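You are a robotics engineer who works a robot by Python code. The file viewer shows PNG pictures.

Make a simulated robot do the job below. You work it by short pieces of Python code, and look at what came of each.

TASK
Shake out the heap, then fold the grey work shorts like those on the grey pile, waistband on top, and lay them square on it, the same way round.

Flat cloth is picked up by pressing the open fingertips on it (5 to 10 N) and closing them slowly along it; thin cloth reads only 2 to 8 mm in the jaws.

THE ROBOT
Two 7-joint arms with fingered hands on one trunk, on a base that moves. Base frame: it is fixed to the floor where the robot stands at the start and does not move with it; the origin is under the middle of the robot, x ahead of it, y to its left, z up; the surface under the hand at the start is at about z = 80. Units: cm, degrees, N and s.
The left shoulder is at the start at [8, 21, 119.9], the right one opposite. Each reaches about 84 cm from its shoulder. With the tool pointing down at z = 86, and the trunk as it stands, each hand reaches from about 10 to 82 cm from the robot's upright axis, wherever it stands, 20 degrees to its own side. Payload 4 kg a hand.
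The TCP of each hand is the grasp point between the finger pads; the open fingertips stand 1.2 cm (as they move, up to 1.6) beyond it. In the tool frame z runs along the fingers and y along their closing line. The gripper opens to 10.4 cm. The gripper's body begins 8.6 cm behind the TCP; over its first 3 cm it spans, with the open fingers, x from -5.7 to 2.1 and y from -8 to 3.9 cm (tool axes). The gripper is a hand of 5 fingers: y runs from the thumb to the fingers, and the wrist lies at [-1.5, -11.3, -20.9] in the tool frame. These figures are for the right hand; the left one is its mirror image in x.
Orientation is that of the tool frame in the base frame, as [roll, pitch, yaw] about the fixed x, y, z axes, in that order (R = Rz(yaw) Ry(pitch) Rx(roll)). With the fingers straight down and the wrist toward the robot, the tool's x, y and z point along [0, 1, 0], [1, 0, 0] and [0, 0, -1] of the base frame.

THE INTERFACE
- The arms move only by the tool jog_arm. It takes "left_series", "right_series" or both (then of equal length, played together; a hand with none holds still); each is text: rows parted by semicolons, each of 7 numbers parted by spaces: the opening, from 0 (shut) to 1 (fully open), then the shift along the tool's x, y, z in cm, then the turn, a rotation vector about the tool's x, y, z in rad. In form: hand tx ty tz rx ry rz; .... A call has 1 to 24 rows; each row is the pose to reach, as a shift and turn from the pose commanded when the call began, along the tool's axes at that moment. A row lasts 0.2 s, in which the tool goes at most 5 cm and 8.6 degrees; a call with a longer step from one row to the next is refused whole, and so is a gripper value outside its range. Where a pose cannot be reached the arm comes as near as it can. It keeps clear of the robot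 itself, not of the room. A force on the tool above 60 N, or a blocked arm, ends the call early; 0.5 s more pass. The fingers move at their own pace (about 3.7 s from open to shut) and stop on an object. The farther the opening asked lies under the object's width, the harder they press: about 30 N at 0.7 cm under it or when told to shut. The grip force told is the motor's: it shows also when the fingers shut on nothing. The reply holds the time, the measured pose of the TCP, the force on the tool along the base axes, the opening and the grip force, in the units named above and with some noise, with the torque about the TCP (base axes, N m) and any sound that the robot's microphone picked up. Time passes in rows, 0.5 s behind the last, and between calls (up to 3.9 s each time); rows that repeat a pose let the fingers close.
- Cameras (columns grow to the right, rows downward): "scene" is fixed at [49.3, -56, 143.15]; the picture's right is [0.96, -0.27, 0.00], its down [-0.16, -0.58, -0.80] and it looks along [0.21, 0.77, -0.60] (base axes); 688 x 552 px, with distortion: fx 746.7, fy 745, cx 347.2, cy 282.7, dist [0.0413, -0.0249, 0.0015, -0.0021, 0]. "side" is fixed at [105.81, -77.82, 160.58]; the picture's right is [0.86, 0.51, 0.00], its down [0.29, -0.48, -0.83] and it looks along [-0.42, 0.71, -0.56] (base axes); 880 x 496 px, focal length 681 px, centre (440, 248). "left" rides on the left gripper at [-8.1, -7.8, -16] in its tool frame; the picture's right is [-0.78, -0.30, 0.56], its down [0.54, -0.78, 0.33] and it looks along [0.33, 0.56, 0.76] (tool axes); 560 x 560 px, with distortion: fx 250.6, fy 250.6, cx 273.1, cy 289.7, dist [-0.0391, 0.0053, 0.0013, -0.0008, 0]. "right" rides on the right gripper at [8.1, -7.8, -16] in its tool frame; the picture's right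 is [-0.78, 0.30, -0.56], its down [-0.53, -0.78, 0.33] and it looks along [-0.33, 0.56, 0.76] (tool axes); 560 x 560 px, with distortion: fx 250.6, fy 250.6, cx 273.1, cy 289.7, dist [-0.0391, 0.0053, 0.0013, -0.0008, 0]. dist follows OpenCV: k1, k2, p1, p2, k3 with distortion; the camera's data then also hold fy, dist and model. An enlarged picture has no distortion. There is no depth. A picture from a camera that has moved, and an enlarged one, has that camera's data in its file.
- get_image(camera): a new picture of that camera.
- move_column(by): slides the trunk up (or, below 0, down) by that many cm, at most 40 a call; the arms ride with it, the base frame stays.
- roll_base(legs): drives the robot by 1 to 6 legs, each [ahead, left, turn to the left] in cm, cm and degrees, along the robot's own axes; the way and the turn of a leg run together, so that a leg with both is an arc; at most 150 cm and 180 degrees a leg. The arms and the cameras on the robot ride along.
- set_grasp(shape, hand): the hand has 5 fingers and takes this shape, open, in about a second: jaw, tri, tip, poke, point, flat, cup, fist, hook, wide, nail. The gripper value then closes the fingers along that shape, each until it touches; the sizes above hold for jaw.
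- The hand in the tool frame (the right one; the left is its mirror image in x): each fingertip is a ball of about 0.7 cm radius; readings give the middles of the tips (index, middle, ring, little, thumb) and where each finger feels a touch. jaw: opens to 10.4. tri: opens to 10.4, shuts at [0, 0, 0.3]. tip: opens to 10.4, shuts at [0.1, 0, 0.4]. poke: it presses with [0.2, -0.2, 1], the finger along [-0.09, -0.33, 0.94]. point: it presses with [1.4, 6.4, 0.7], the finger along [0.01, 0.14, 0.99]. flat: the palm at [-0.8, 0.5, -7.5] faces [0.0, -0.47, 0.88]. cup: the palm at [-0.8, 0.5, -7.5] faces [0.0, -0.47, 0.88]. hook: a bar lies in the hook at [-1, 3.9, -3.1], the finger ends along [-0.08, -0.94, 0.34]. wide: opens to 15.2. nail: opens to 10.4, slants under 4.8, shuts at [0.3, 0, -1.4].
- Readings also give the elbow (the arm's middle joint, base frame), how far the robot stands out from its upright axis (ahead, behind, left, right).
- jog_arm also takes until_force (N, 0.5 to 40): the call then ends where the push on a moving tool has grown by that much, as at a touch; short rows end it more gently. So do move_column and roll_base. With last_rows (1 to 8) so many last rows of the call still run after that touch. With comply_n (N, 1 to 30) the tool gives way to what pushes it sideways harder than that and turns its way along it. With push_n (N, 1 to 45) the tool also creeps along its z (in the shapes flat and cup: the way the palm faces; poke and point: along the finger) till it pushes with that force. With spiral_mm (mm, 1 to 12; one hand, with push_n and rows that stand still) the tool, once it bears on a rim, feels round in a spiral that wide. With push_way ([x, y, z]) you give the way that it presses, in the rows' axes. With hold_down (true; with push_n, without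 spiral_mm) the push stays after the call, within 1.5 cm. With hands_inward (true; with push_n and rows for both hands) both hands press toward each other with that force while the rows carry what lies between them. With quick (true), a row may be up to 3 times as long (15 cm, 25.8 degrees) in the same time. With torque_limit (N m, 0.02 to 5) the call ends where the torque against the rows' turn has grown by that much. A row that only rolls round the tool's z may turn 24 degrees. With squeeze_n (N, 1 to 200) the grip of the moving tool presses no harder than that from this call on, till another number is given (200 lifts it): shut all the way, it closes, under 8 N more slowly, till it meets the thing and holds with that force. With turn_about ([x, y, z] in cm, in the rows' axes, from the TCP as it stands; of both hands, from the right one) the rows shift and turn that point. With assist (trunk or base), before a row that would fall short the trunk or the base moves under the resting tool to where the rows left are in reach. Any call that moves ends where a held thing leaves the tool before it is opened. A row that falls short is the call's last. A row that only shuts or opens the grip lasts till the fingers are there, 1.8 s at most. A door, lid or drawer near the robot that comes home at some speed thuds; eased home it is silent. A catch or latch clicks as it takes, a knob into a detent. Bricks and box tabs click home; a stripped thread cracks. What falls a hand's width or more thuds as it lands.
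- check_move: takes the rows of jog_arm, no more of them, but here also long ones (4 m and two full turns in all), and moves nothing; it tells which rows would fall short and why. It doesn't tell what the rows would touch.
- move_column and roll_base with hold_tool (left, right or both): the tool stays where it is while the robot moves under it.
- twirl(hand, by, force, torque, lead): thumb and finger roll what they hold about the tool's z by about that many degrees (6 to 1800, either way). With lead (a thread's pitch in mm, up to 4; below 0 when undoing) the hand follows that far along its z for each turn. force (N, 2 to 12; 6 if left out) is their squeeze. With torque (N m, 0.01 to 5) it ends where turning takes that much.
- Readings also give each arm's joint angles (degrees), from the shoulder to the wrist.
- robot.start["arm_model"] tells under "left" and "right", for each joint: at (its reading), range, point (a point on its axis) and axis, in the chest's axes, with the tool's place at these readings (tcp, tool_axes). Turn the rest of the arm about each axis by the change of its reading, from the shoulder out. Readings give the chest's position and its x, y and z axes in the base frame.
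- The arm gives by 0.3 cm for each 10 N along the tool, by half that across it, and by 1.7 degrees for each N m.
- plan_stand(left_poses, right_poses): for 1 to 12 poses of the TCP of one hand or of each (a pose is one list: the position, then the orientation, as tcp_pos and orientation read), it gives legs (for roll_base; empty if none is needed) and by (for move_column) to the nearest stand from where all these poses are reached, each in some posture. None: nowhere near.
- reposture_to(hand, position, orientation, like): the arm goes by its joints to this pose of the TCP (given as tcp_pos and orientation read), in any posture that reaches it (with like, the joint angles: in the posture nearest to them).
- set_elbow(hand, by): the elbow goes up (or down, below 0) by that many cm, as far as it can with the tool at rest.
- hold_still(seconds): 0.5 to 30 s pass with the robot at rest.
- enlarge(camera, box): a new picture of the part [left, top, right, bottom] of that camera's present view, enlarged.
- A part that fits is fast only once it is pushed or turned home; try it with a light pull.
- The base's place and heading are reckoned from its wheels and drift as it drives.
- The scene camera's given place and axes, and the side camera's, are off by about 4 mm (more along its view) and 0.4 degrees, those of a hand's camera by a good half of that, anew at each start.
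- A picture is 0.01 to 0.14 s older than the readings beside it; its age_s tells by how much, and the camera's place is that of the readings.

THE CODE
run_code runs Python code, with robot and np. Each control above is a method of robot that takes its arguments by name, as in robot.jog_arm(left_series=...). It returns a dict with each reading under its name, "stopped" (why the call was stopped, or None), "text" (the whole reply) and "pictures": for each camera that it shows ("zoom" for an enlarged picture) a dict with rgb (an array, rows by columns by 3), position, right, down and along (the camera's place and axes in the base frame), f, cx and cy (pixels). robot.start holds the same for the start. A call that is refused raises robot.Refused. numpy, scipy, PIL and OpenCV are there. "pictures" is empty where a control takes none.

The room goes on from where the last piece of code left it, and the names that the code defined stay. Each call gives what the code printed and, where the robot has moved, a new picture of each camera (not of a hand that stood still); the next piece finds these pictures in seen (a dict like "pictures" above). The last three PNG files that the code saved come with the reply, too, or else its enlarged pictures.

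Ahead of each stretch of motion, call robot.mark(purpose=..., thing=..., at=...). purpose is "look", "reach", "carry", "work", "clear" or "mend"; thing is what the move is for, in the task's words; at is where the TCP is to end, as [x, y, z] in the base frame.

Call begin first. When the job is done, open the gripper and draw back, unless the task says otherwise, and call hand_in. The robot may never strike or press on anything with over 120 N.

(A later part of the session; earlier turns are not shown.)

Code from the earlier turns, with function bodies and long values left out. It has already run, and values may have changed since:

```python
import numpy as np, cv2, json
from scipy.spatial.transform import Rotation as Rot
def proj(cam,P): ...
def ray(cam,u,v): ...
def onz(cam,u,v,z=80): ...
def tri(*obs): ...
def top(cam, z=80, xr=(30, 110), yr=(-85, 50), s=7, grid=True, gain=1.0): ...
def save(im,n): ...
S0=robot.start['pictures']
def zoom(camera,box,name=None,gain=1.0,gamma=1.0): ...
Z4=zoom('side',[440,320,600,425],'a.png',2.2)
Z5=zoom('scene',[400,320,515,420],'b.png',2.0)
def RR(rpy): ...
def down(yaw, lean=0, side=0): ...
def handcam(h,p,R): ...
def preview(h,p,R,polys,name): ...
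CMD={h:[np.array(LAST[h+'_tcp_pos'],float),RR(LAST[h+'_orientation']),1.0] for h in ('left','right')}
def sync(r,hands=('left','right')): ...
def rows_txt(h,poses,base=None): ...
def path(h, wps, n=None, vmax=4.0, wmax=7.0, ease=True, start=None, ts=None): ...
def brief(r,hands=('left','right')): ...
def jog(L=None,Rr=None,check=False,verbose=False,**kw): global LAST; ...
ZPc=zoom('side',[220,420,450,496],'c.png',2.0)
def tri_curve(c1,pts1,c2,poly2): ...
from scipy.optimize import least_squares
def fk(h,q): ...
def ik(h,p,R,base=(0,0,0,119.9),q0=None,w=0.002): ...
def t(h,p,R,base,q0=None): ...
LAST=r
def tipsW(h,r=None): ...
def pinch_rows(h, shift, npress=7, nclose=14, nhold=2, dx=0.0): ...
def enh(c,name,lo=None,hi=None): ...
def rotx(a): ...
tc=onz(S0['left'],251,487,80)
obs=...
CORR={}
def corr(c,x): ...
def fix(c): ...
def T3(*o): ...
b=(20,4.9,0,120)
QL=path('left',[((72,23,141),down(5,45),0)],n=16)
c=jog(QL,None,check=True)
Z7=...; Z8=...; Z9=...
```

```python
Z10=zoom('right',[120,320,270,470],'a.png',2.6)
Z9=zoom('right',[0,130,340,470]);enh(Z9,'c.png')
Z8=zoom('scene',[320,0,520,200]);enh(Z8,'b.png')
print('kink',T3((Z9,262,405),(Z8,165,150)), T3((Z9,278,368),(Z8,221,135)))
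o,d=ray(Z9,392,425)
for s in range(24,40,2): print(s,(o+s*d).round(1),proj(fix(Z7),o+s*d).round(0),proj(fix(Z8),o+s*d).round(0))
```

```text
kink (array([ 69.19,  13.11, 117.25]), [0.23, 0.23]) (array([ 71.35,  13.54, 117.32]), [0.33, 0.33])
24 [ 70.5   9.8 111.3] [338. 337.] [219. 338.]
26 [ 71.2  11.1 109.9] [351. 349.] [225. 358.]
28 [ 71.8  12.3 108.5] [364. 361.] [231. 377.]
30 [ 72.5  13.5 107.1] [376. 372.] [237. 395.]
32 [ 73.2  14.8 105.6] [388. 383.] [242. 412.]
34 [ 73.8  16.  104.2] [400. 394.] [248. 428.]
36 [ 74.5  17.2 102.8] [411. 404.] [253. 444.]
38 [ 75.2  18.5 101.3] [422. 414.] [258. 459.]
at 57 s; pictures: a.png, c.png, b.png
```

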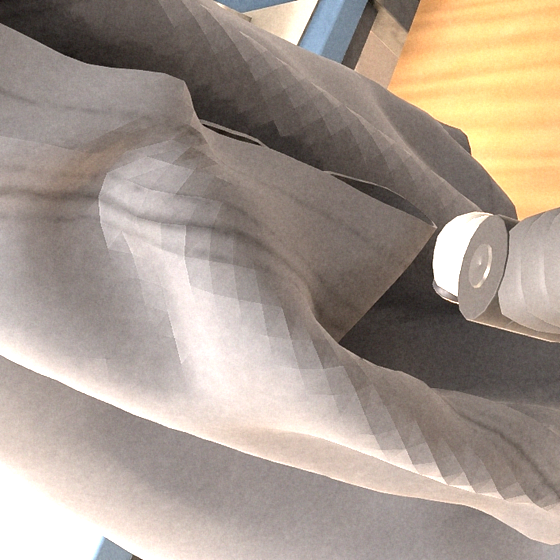

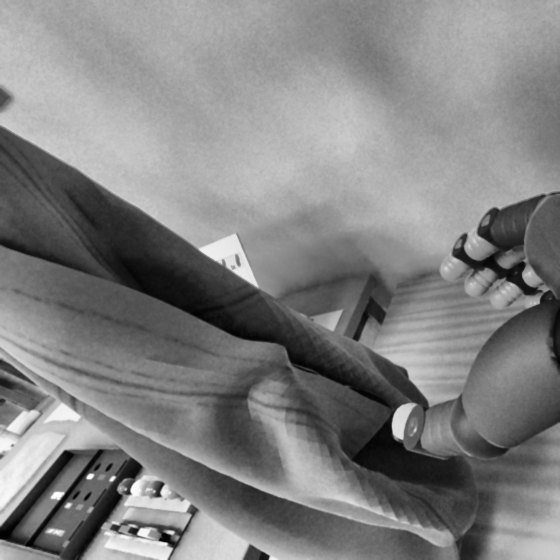

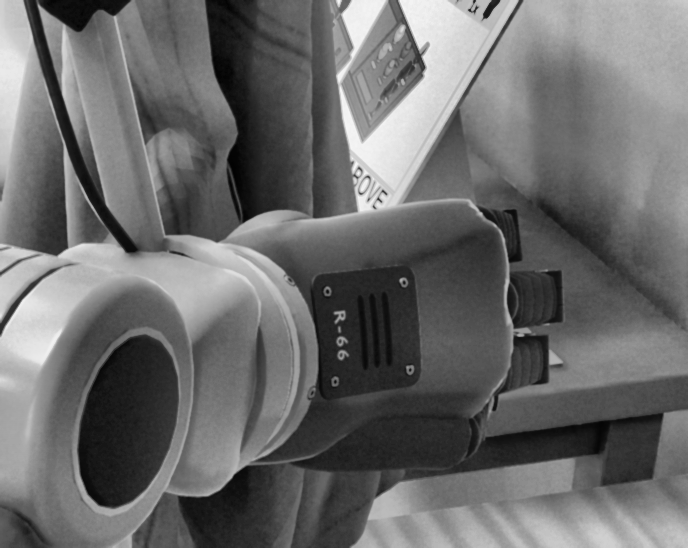

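```python
Rg=rotx(75)*down(90,0)
QR=path('right',[((72.5,5.5,108.5),Rg,0.6)],n=6)
c=jog(None,QR,check=True)
if 'every row is in reach' in c['text']:
    Za=zoom('right',[120,320,270,470])
    robot.mark(purpose='reach',thing='side-seam corner of the waistband',at=[72.5,5.5,108.5])
    r=jog(None,QR)
    Zb=zoom('right',[100,230,320,450],'a.png',2.6)
    Z8=zoom('scene',[320,0,520,200]);enh(Z8,'b.png')
    save(np.clip(Za['rgb']*2.6,0,255).astype(np.uint8),'c.png')
```

```text
every row is in reach
right fingertips at the last pose, as now bent (base frame): [[76.7, 5.9, 108.6], [76.8, 5.5, 106.9], [76.8, 4.7, 105.5], [76.9, 3.1, 104.3], [68.5, 5.7, 108.0]]
t 59.2 stopped: None
  left [72.47, 22.74, 140.64] [135.6, 0.7, 4.6] F [1.7, 2.4, -2.0] gap 0.18 grip 29.8 q [20.1, 101.6, 10.7, 37.8, 87.9, -113.1, -40.1]
  right [72.67, 5.43, 108.12] [-179.2, -74.8, 88.9] F [2.9, 0.4, -3.5] gap 6.21 grip 0.1 q [31.6, 31.2, -42.7, 104.1, 61.5, -55.0, 51.4]
at 59 s; pictures: scene, right, side, a.png, b.png, c.png
```

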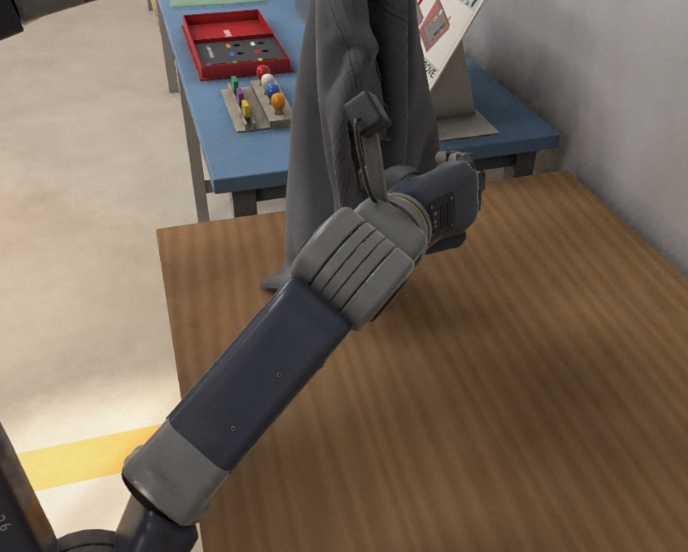

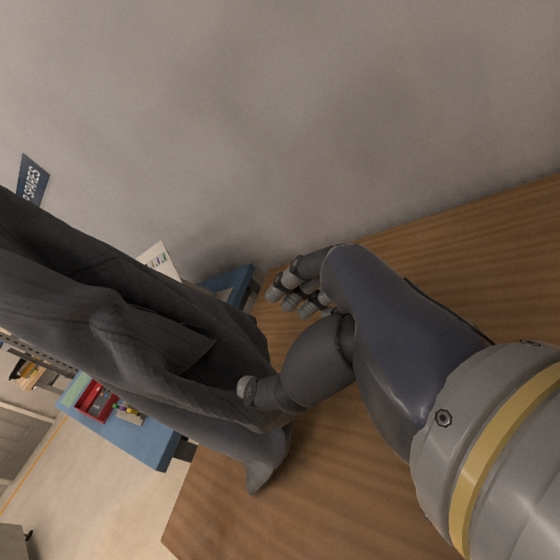

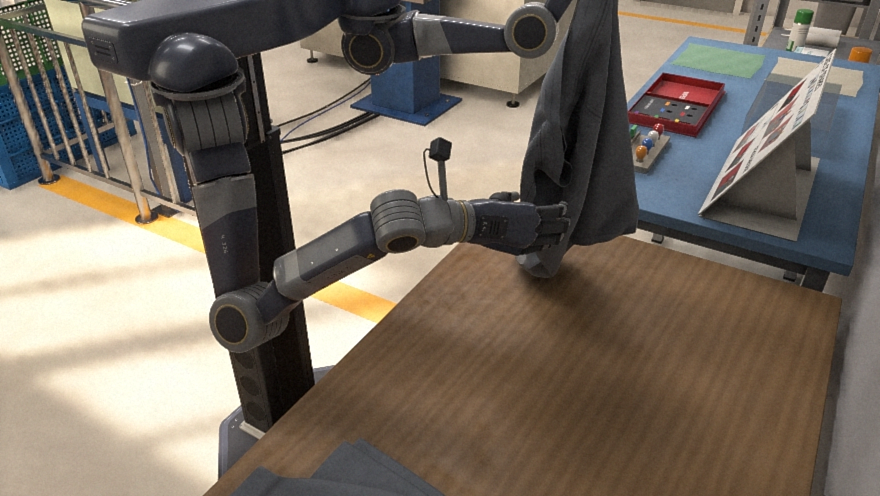

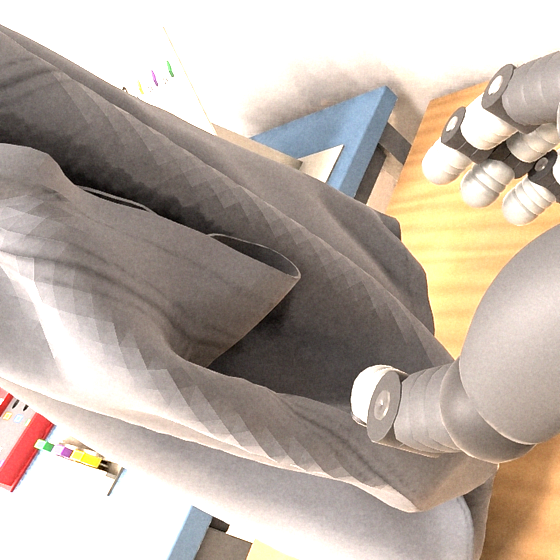

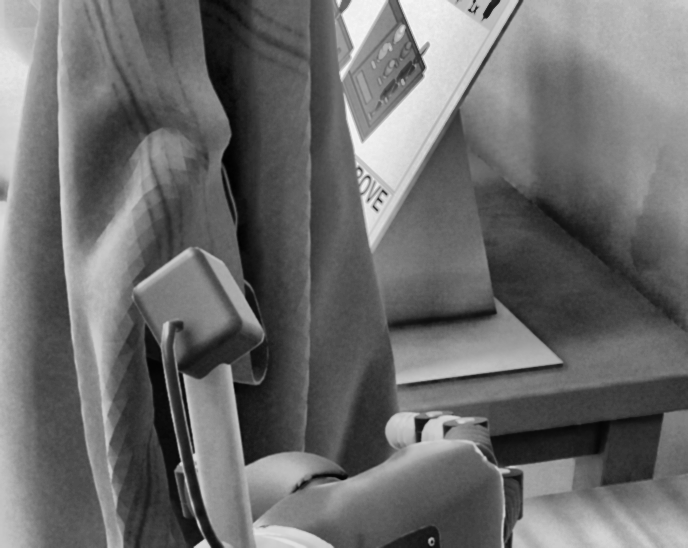

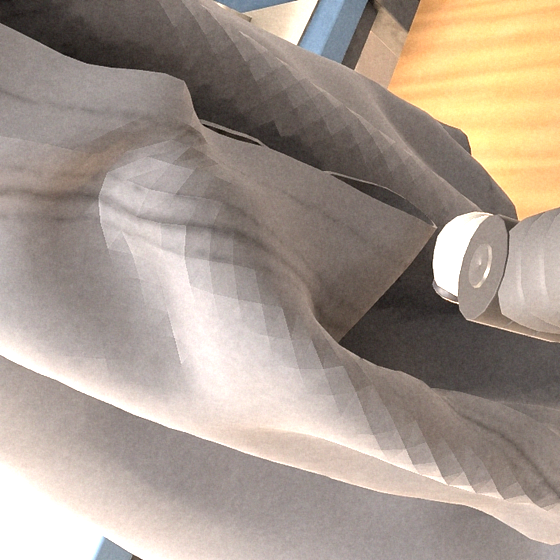

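```python
Z7=zoom('side',[515,110,615,215]);enh(Z7,'a.png')
print('corner',T3((Za,435,226),(Zb,299,275)),T3((Zb,299,275),(Z8,257,383)))
print('side edge end',T3((Za,341,340),(Zb,206,366)))
print('top edge',T3((Za,325,171),(Zb,208,235)),T3((Za,202,121),(Zb,76,186)))
P=T3((Za,435,226),(Zb,299,275))[0];print(proj(fix(Z7),P))
Zc=zoom('right',[130,300,300,470]);enh(Zc,'b.png')
```

```text
corner (array([ 73.25,  13.31, 107.67]), [0.09, 0.09]) (array([ 73.66,  14.53, 106.93]), [0.01, 0.01])
side edge end (array([ 69.03,  13.76, 109.35]), [0.34, 0.34])
top edge (array([ 73.21,  14.89, 111.19]), [0.16, 0.16]) (array([ 71.8 ,  14.01, 116.2 ]), [0.12, 0.12])
[425.63189631 357.95472553]
at 59 s; pictures: a.png, b.png
```

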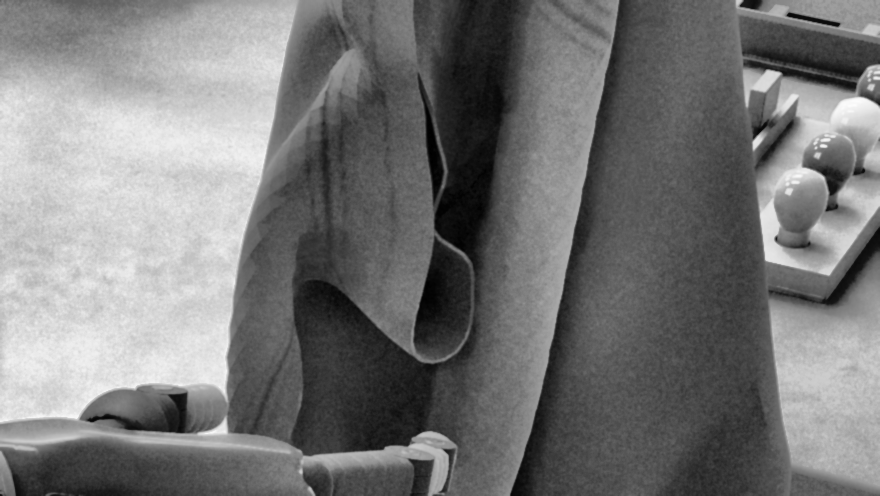

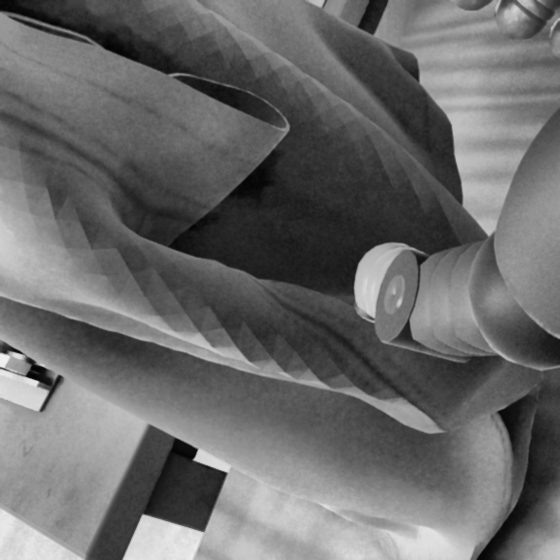

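```python
print('corner3',T3((Z7,425,362),(Z8,255,384),(Zc,287,128)))
print('loop back',T3((Z7,470,275),(Z8,252,287)), T3((Z7,470,275),(Zc,230,82)))
print('loop front',T3((Z7,436,233),(Zc,168,75)))
print('edge in',T3((Z7,325,282),(Zc,172,245)))
def vline(c1,u1,v1,c2,u2,v2):
    o1,d1=ray(fix(c1),u1,v1);o2,d2=ray(fix(c2),u2,v2);s=np.linalg.solve(np.array([d1[:2],-d2[:2]]).T,(o2-o1)[:2]);return (o1+s[0]*d1).round(1),(o2+s[1]*d2).round(1)
print('ridge',vline(Z7,562,300,Z8,306,300))
print('ridge2',vline(Z7,562,300,Zc,350,135))
print('bulge',vline(Z7,297,330,Z8,150,400),vline(Z7,297,330,Zc,250,275))
def Rz(a): return Rot.from_euler('z',a,degrees=True)
for az in (30,45,60):
  for rx in (75,90):
    t('right',(71.5,14.3,109.8),Rz(az)*rotx(rx)*down(90),b,LAST['right_joint angles'])
```

```text
corner3 (array([ 73.2 ,  13.46, 107.48]), [0.04, 0.03, 0.07])
loop back (array([ 73.73,  15.47, 110.28]), [0.3, 0.3]) (array([ 73.86,  14.97, 109.73]), [0.42, 0.42])
loop front (array([ 72.78,  14.36, 111.57]), [0.16, 0.16])
edge in (array([ 68.9 ,  14.65, 108.71]), [0.06, 0.06])
ridge (array([ 76.5,  17. , 109. ]), array([ 76.5,  17. , 109.1]))
ridge2 (array([ 76.2,  18. , 108.5]), array([ 76.2,  18. , 102.1]))
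bulge (array([ 68.8,  12.8, 107.7]), array([ 68.8,  12.8, 107.7])) (array([ 68.8,  12.7, 107.8]), array([ 68.8,  12.7, 107.1]))
right (71.5, 14.3, 109.8) (20, 4.9, 0, 120) err 0.00 [ 12.  49. -35.  75.  91. -66.  26.] elbow [ 49. -21.  99.]
right (71.5, 14.3, 109.8) (20, 4.9, 0, 120) err 0.00 [  9.  43. -29.  71. 101. -64.  21.] elbow [ 46. -20.  97.]
right (71.5, 14.3, 109.8) (20, 4.9, 0, 120) err 0.00 [  4.  58. -28.  55.  99. -82.  12.] elbow [ 52. -19. 103.]
right (71.5, 14.3, 109.8) (20, 4.9, 0, 120) err 0.00 [  1.  53. -23.  51. 107. -82.  11.] elbow [ 51. -17. 101.]
right (71.5, 14.3, 109.8) (20, 4.9, 0, 120) err 0.01 [ -5.  71. -21.  28.  99. -98.  -4.] elbow [ 55. -14. 108.]
right (71.5, 14.3, 109.8) (20, 4.9, 0, 120) err 0.01 [  -8.   68.  -15.   20.  103. -100.   -2.] elbow [ 55. -13. 107.]
at 59 s; pictures: none, as the robot has not moved
```

```python
Rg=Rz(50)*rotx(85)*down(90)
QR=path('right',[((74.2,11.8,110.1),Rg,0.36)],n=10)
c=jog(None,QR,check=True)
if 'every row is in reach' in c['text']:
    robot.mark(purpose='reach',thing='side-seam corner of the waistband',at=[71.2,14.9,110])
    r=jog(None,QR)
    Zb=zoom('right',[170,240,350,420],'a.png',2.6)
    Z8=zoom('scene',[340,60,480,180]);enh(Z8,'b.png')
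    Z7=zoom('side',[515,120,635,215]);enh(Z7,'c.png')
```

```text
every row is in reach
right fingertips at the last pose, as now bent (base frame): [[76.5, 14.9, 110.2], [76.7, 14.9, 108.5], [77.2, 14.6, 107.0], [78.4, 14.0, 105.5], [71.6, 8.8, 109.7]]
t 62.5 stopped: None
  left [72.47, 22.78, 140.64] [135.6, 0.7, 4.6] F [1.9, 1.9, -1.7] gap 0.18 grip 30.1 q [20.1, 101.7, 10.7, 37.9, 87.9, -113.2, -39.9]
  right [74.44, 11.68, 109.62] [-178.8, -85.3, 138.7] F [7.1, 1.8, -2.3] gap 3.81 grip 0.1 q [3.8, 64.6, -32.2, 35.6, 114.9, -88.7, 2.6]
at 63 s; pictures: scene, right, side, a.png, b.png, c.png
```

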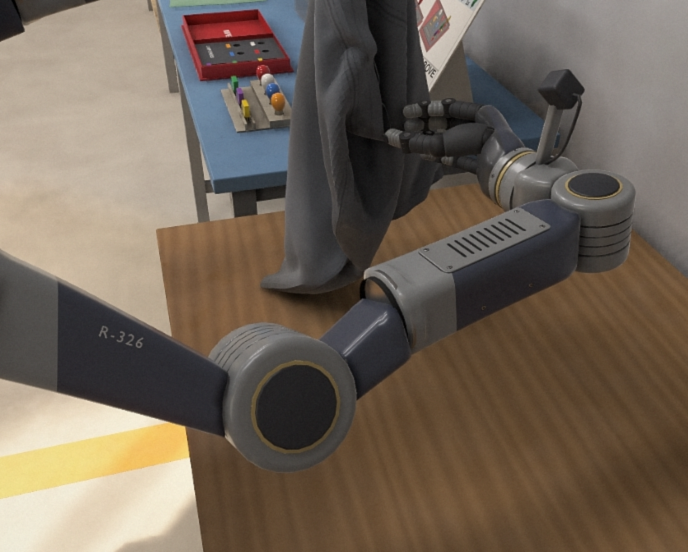

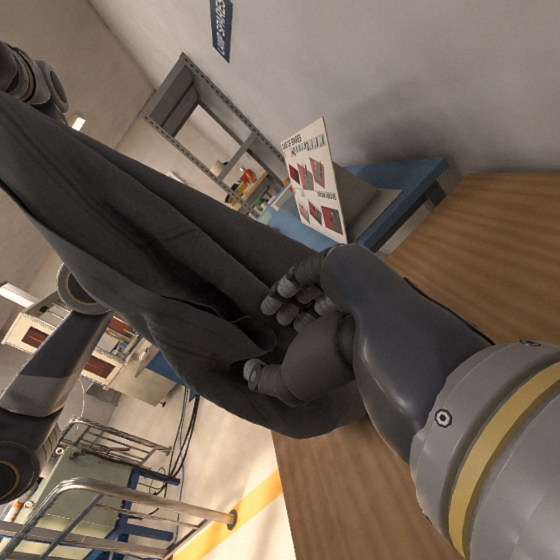

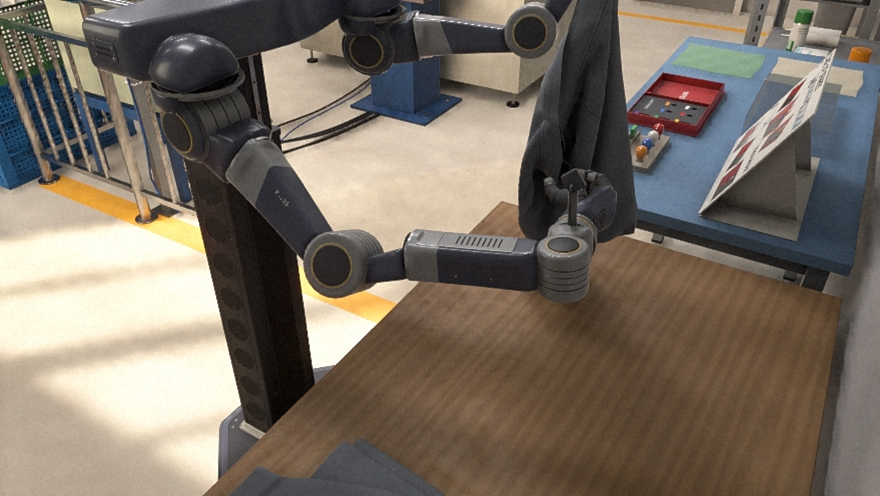

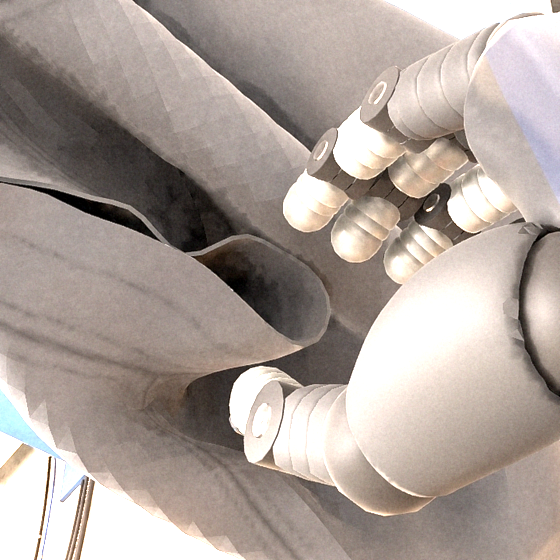

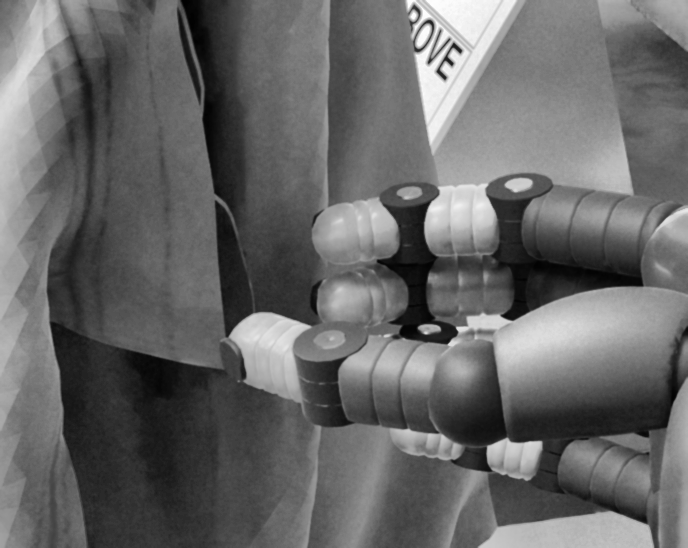

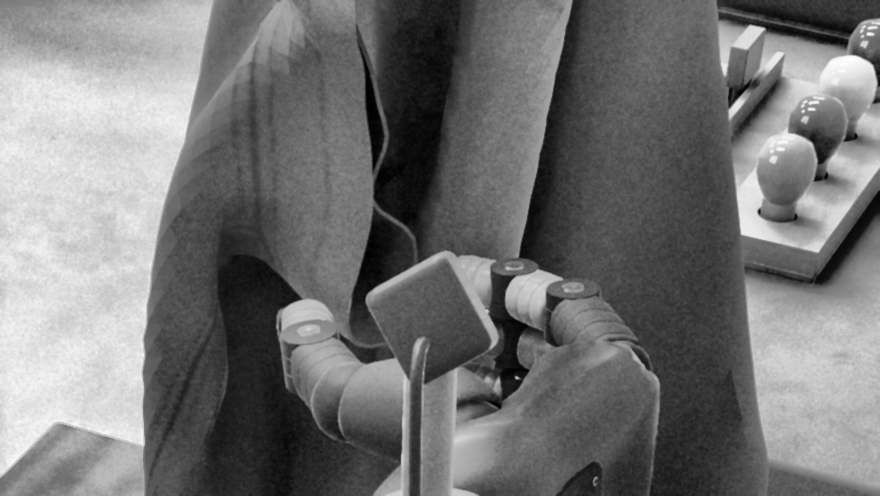

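```python
QR=path('right',[((72.9,14.3,110.1),Rg,0.36),((71.0,15.1,110.1),Rg,0.36)],n=7)
r=jog(None,QR)
Zb=zoom('right',[170,240,350,420],'a.png',2.6)
Z8=zoom('scene',[320,60,460,180]);enh(Z8,'b.png')
Z7=zoom('side',[515,120,635,215]);enh(Z7,'c.png')
```

```text
t 64.3 stopped: None
  left [72.47, 22.79, 140.65] [135.6, 0.6, 4.7] F [2.2, 2.0, -2.3] gap 0.18 grip 30.1 q [20.2, 101.9, 10.7, 37.6, 87.9, -113.1, -40.0]
  right [71.29, 15.02, 109.67] [-178.8, -85.2, 138.6] F [6.0, -0.4, -3.2] gap 3.81 grip 0.1 q [3.9, 59.3, -34.9, 47.8, 114.5, -82.0, 8.0]
at 66 s; pictures: scene, right, side, a.png, b.png, c.png
```

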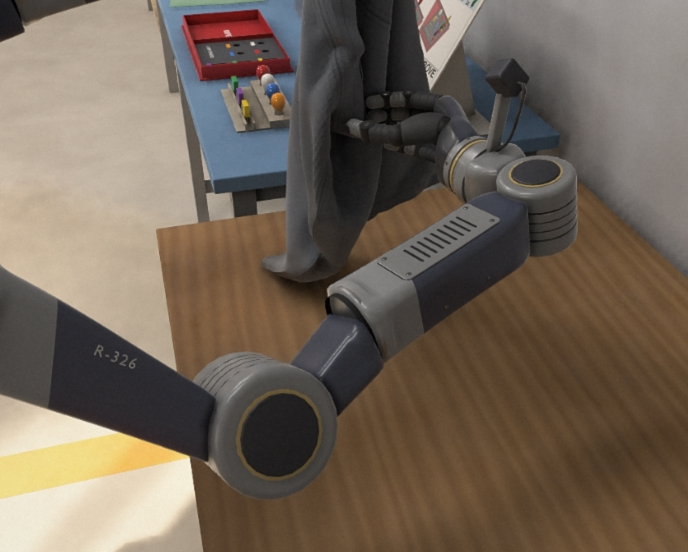

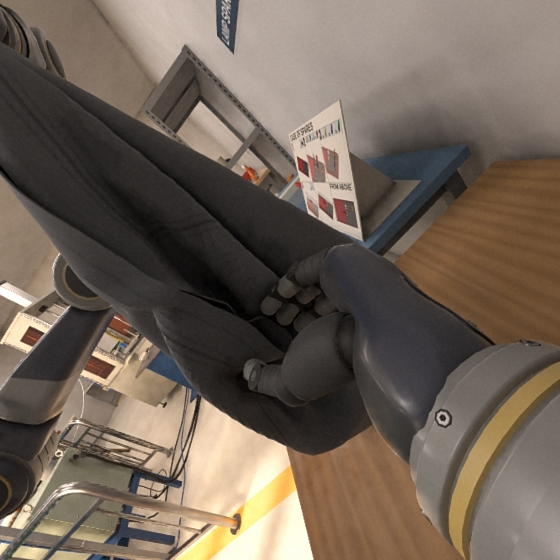

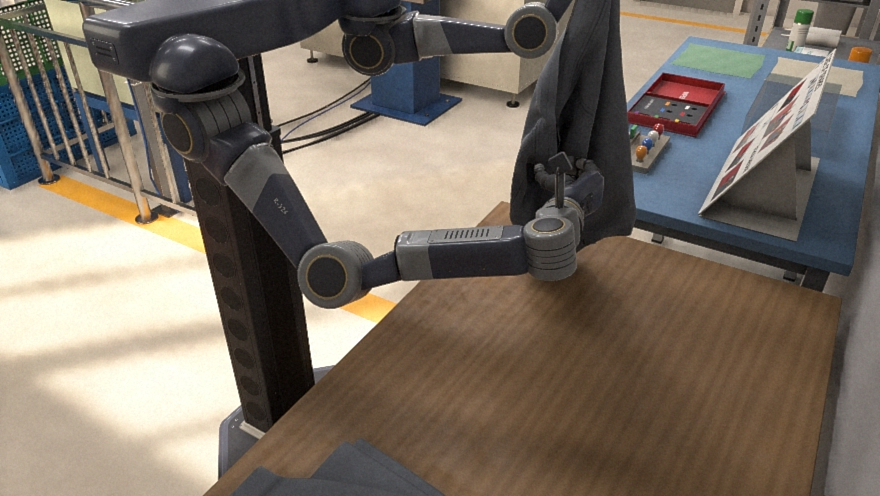

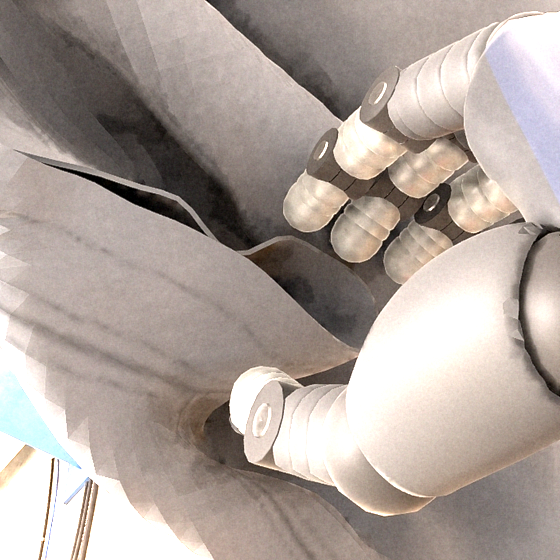

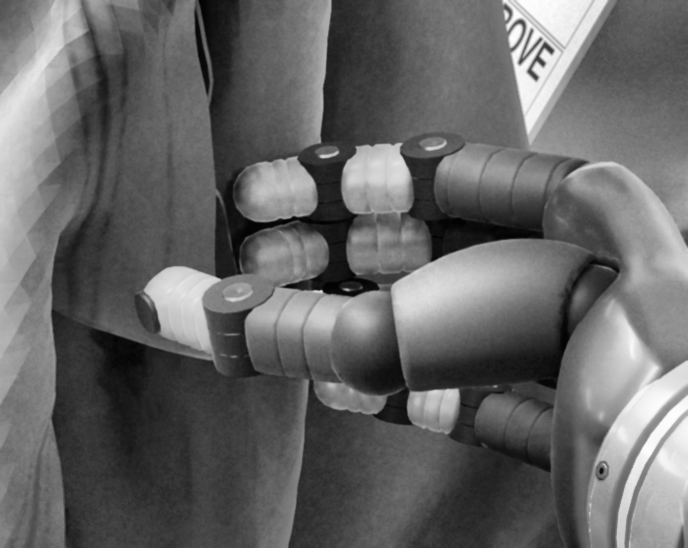

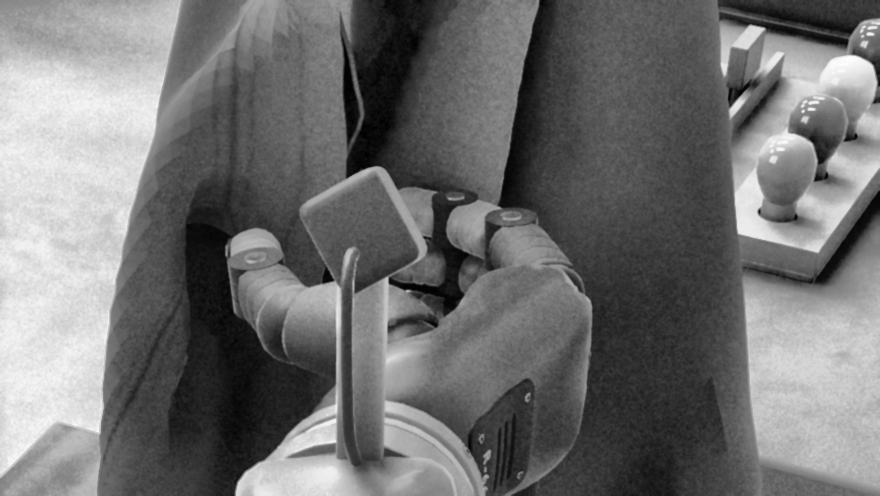

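```python
def intool(h,P): return RR(LAST[h+'_orientation']).inv().apply(np.array(P)-np.array(LAST[h+'_tcp_pos'])).round(2)
for nm,o in dict(neck=[(Zb,243,253),(Z7,347,175),(Z8,216,195)],bend=[(Zb,178,197),(Z7,361,112),(Z8,209,85)],inner=[(Zb,207,415),(Z7,192,222)],inner2=[(Zb,215,405),(Z8,54,310)]).items():
    P,e=T3(*o);print(nm,P,e,intool('right',P))
```

```text
neck [ 70.95  15.8  111.42] [0.11, 0.24, 0.35] [1.81 0.37 0.61]
bend [ 70.99  16.38 113.55] [0.05, 0.04, 0.06] [3.96 0.84 0.78]
inner [ 65.55  16.96 108.24] [0.04, 0.04] [-0.96 -2.22  5.74]
inner2 [ 66.93  15.48 109.02] [0.2, 0.2] [-0.35 -2.46  3.67]
at 66 s; pictures: none, as the robot has not moved
```

```python
p,R,g=CMD['right']
QR=path('right',[(p+R.apply([0.1,-0.3,1.1]),R,0.34),(p+R.apply([0.3,-1.4,2.6]),R,0.32)],n=4)
r=jog(None,QR)
Zb=zoom('right',[170,240,350,420],'a.png',2.6)
Z8=zoom('scene',[300,60,440,180]);enh(Z8,'b.png')
Z7=zoom('side',[500,120,620,215]);enh(Z7,'c.png')
```

```text
t 67.2 stopped: None
  left [72.46, 22.79, 140.64] [135.6, 0.7, 4.6] F [2.1, 1.9, -2.8] gap 0.18 grip 30.0 q [20.2, 101.9, 10.7, 37.6, 87.9, -113.1, -40.0]
  right [68.34, 15.61, 109.76] [-177.6, -85.2, 137.4] F [5.8, -0.3, -3.7] gap 3.36 grip 0.1 q [5.8, 54.3, -35.7, 58.2, 112.3, -79.1, 12.8]
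at 70 s; pictures: scene, right, side, a.png, b.png, c.png
```

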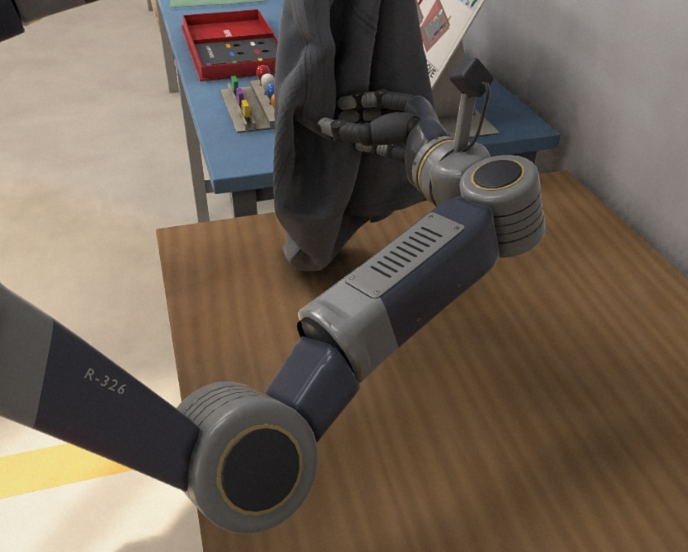

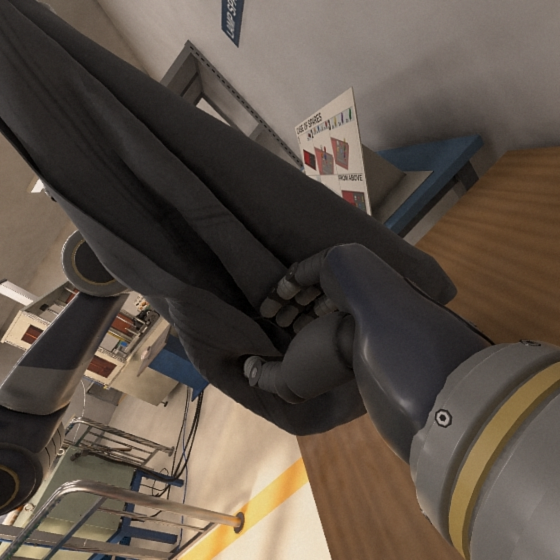

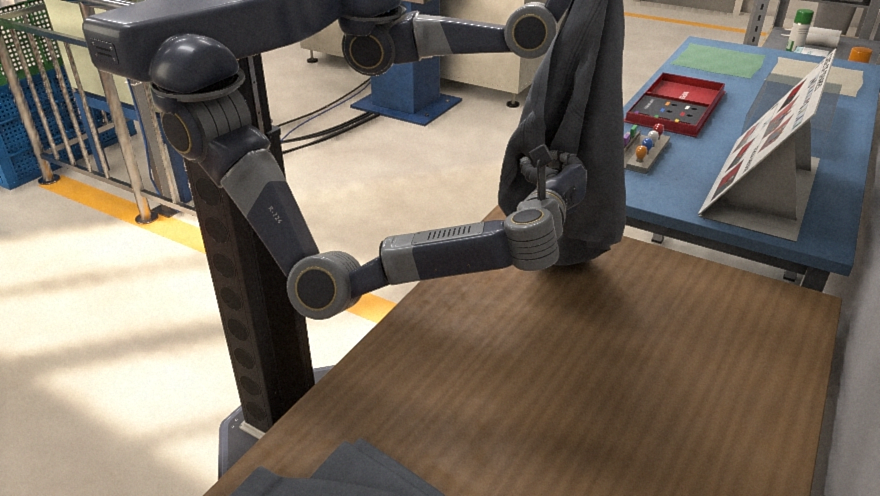

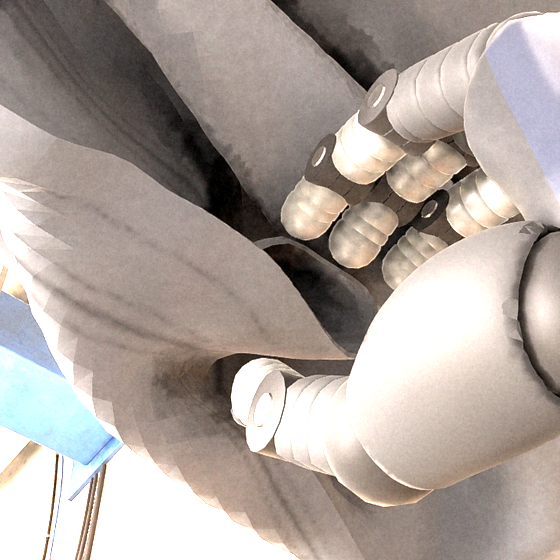

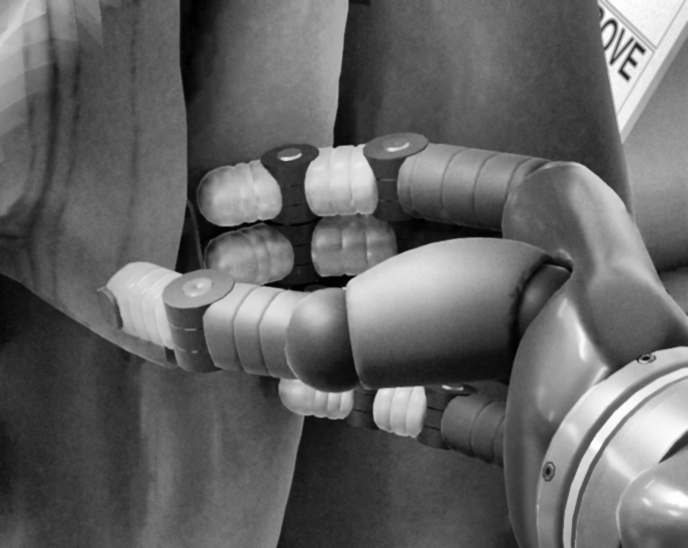

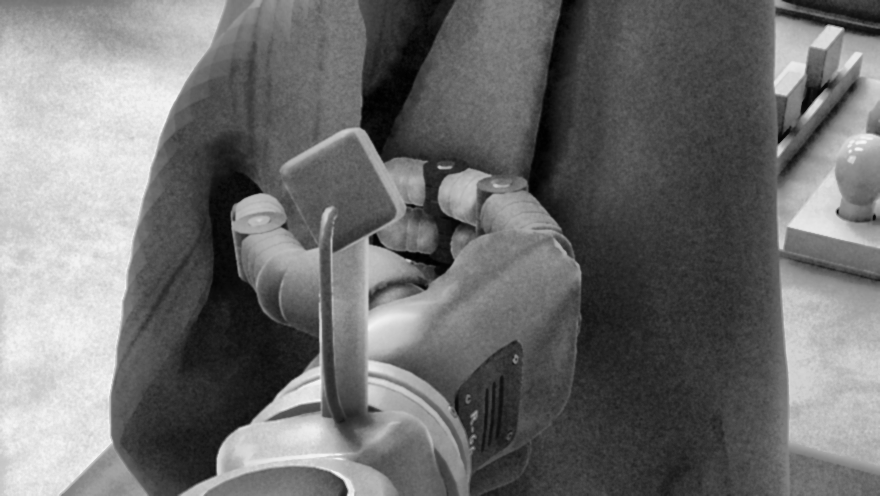

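```python
for nm,o in dict(corner=[(Zb,352,359),(Z8,178,368)],back=[(Zb,282,239),(Z8,191,202)],neck=[(Zb,255,243),(Z8,187,195)],inner=[(Zb,225,357),(Z8,5,275)],inner2=[(Zb,225,357),(Z7,235,160)]).items():
    P,e=T3(*o);print(nm,P,e,intool('right',P))
print(LAST['right_fingertips'],LAST.get('right_touch'))
dense,out=tri_curve(Zb,[(290,285),(320,320),(345,290),(365,310)],fix(Z8),[(183,100),(186,200),(187,260),(185,330),(178,368)])
for (u,v),res in zip([(290,285),(320,320)],out):
    i=np.argmin(abs(res));P,e=T3((Zb,u,v),(Z8,*dense[i]));print(u,v,e,intool('right',P))
dense,out=tri_curve(Zb,[(315,253),(345,275),(365,295)],fix(Z8),[(191,202),(198,235),(205,270),(210,320),(200,360)])
for (u,v),res in zip([(315,253),(345,275),(365,295)],out):
    i=np.argmin(abs(res));P,e=T3((Zb,u,v),(Z8,*dense[i]));print(u,v,e,intool('right',P))
```

```text
corner [ 67.63  15.35 107.5 ] [0.2, 0.2] [-2.22 -0.65  0.56]
back [ 68.56  17.22 110.62] [0.04, 0.04] [0.93 1.37 0.8 ]
neck [ 68.28  16.57 111.25] [0.19, 0.19] [1.54 0.69 0.54]
inner [ 64.2   18.13 108.91] [0.03, 0.03] [-0.45 -0.75  4.84]
inner2 [ 62.18  21.6  107.29] [0.27, 0.27] [-1.74  0.61  8.75]
[[0.61, 2.28, 0.4], [-1.02, 2.4, 0.43], [-2.64, 2.41, 0.07], [-4.29, 2.59, -1.24], [0.03, -2.5, 0.31]] None
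290 285 [0.0, 0.0] [0.49 0.15 0.36]
320 320 [0.01, 0.01] [-0.56 -0.31  0.25]
315 253 [0.0, 0.0] [-0.05  1.53  0.75]
345 275 [0.0, 0.0] [-1.03  1.33  0.56]
365 295 [0.01, 0.01] [-1.73  1.06  0.41]
at 70 s; pictures: none, as the robot has not moved
```

```python
p,R,g=CMD['right']
QR=path('right',[(p+R.apply([0.2,-2.8,0.8]),R,0.32)],n=3)
r=jog(None,QR)
Zb=zoom('right',[170,240,350,420],'a.png',2.6)
Z8=zoom('scene',[280,60,420,180]);enh(Z8,'b.png')
Z7=zoom('side',[480,120,600,215]);enh(Z7,'c.png')
```

```text
t 70.8 stopped: None
  left [72.46, 22.78, 140.64] [135.6, 0.7, 4.6] F [2.7, 2.6, -2.5] gap 0.18 grip 29.7 q [20.2, 101.9, 10.7, 37.6, 87.9, -113.1, -40.0]
  right [65.87, 14.06, 109.86] [-177.6, -85.3, 137.4] F [5.9, 0.0, -1.4] gap 3.33 grip 0.1 q [9.8, 49.8, -36.3, 67.0, 110.7, -79.3, 16.6]
at 73 s; pictures: scene, right, side, a.png, b.png, c.png
```

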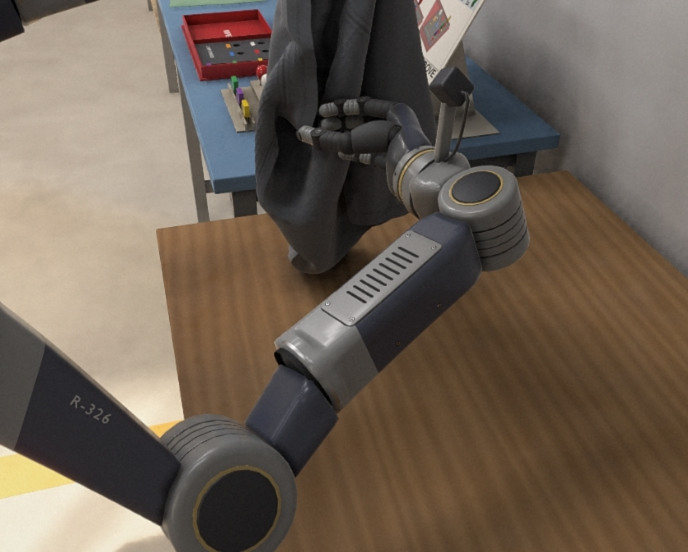

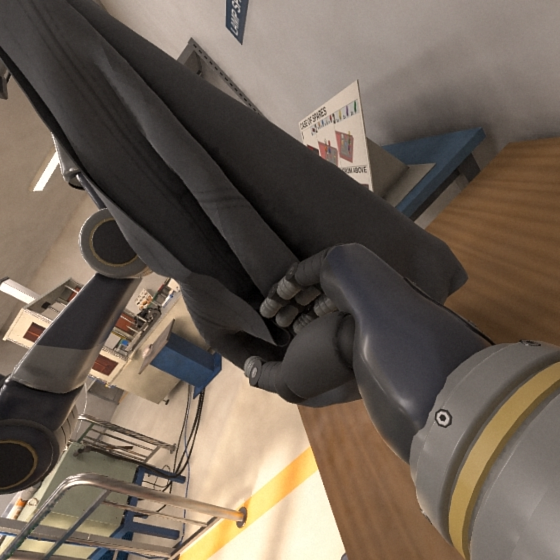

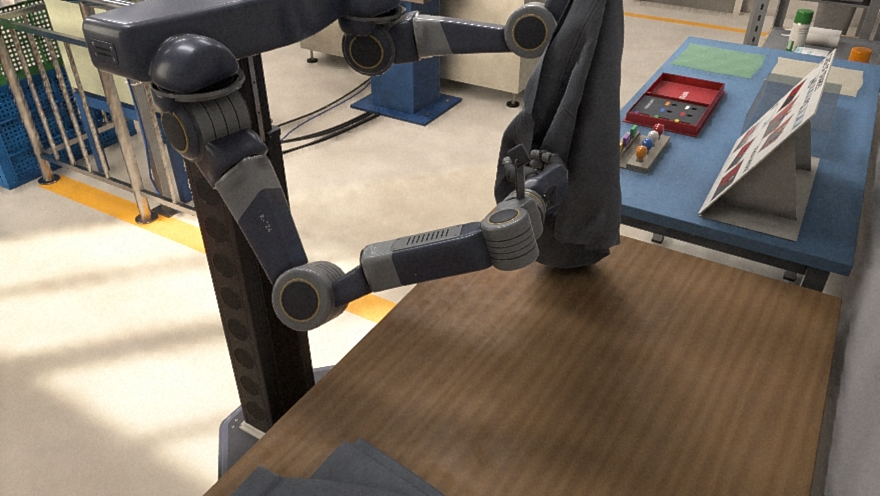

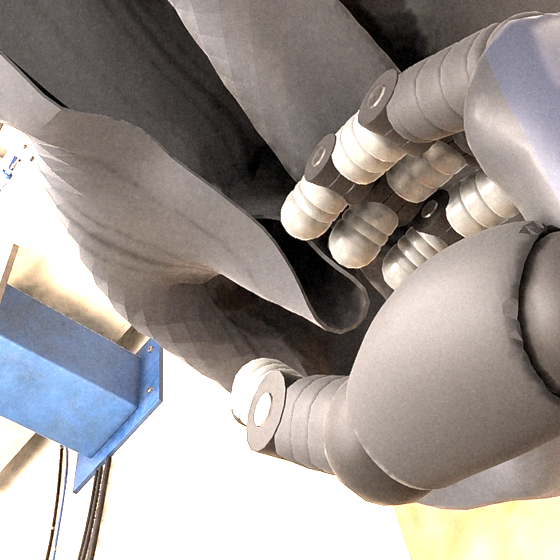

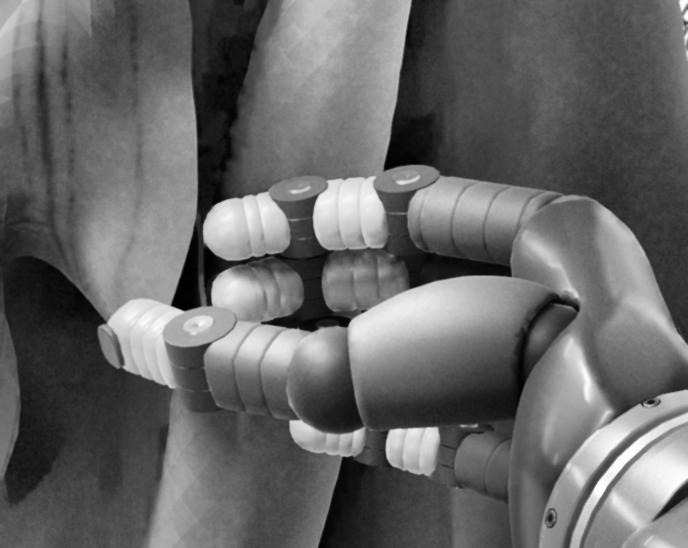

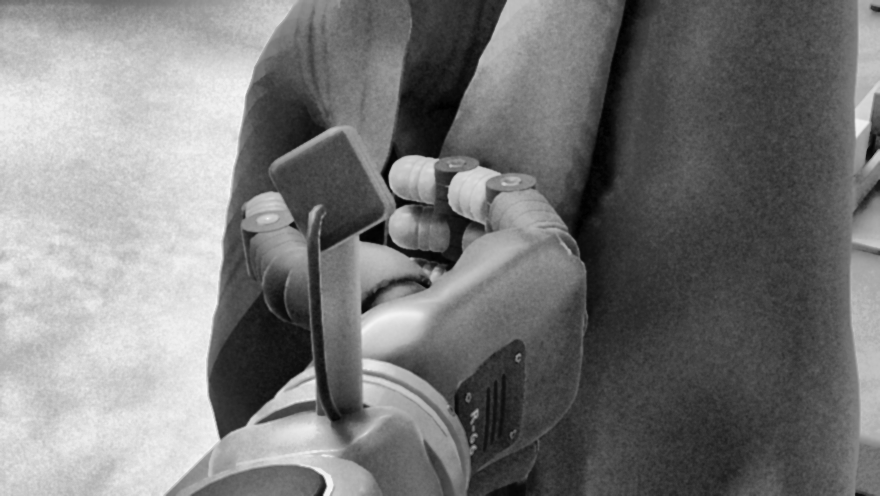

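```python
def curve(nm,c1,pts,c2,poly):
    dense,out=tri_curve(fix(c1),pts,fix(c2),poly)
    for (u,v),res in zip(pts,out):
        i=np.argmin(abs(res));P,e=T3((c1,u,v),(c2,*dense[i]));print(nm,u,v,e,P,intool('right',P))
curve('front edge',Zb,[(200,175),(255,220),(290,265),(318,322)],Z8,[(191,0),(194,100),(197,200),(190,250),(175,300),(168,340),(175,380)])
curve('back edge',Zb,[(272,218),(315,247),(355,282)],Z8,[(199,205),(200,250),(203,300),(205,350)])
curve('ridge left',Zb,[(230,90),(265,135),(290,170)],Z8,[(270,0),(245,90),(232,160),(222,220)])
curve('ridge right',Zb,[(340,10),(385,62)],Z8,[(410,0),(398,90),(385,170),(365,280)])
P,e=T3((Zb,222,275),(Z8,25,258));print('inner',P,e,intool('right',P))
P,e=T3((Zb,222,275),(Z7,315,110));print('inner',P,e,intool('right',P))
```

```text
front edge 200 175 [0.01, 0.01] [ 66.19  15.9  113.58] [3.79 1.6  0.64]
front edge 255 220 [0.0, 0.0] [ 66.13  15.62 111.74] [1.94 1.35 0.65]
front edge 290 265 [0.0, 0.0] [ 65.78  15.29 110.28] [0.49 0.88 0.83]
front edge 318 322 [0.01, 0.01] [ 65.15  14.62 108.85] [-0.93 -0.03  0.99]
back edge 272 218 [0.01, 0.01] [ 66.28  16.08 111.21] [1.43 1.8  0.88]
back edge 315 247 [0.01, 0.01] [ 66.3   16.11 109.65] [-0.12  1.84  1.01]
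back edge 355 282 [0.01, 0.01] [ 66.25  15.75 108.19] [-1.59  1.54  0.93]
ridge left 230 90 [0.01, 0.01] [ 68.02  17.58 113.97] [4.16 4.06 0.29]
ridge left 265 135 [0.01, 0.01] [ 67.62  17.56 112.4 ] [2.62 3.79 0.71]
ridge left 290 170 [0.01, 0.01] [ 67.31  17.31 111.25] [1.48 3.41 0.88]
ridge right 340 10 [0.01, 0.01] [ 71.51  17.47 113.19] [ 3.17  6.23 -2.37]
ridge right 385 62 [0.01, 0.01] [ 71.25  17.6  111.19] [ 1.2   6.17 -1.93]
inner [ 62.66  19.1  109.42] [0.32, 0.32] [0.03 1.78 5.72]
inner [ 55.88  33.58 103.07] [0.06, 0.06] [-5.08  8.48 20.72]
at 73 s; pictures: none, as the robot has not moved
```

```python
off=CMD['right'][0]-np.array(LAST['right_tcp_pos']);print(off)
def tip_wp(xy,az,g,z=110.2):
    R=Rz(az)*rotx(85)*down(90); yt=0.72+g*5.1
    p=np.array([xy[0],xy[1],z])-R.apply([0,yt,0.4])+off; return (p,R,g)
wps=[tip_wp((67.0,16.9),32,0.28),tip_wp((66.2,17.8),18,0.24),tip_wp((65.2,18.8),12,0.22)]
QR=path('right',wps,n=7)
c=jog(None,QR,check=True)
r=jog(None,QR)
Zb=zoom('right',[170,240,350,420],'a.png',2.6)
Z8=zoom('scene',[270,50,410,170]);enh(Z8,'b.png')
Z7=zoom('side',[480,110,600,205]);enh(Z7,'c.png')
```

```text
[-0.19773055  0.02778612  0.44176782]
every row is in reach
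right fingertips at the last pose, as now bent (base frame): [[65.7, 18.9, 110.8], [65.8, 18.8, 109.1], [65.9, 18.2, 107.6], [66.4, 17.0, 106.1], [61.0, 17.8, 110.3]]
t 76.2 stopped: None
  left [72.48, 22.77, 140.63] [135.6, 0.7, 4.6] F [2.7, 1.4, -1.4] gap 0.18 grip 29.7 q [20.1, 101.8, 10.7, 37.6, 87.9, -113.1, -40.1]
  right [63.59, 17.98, 110.23] [-177.8, -84.8, 99.6] F [3.1, 2.4, -1.0] gap 2.04 grip 0.1 q [17.4, 26.2, -47.9, 108.3, 58.2, -44.4, 58.7]
at 79 s; pictures: scene, right, side, a.png, b.png, c.png
```

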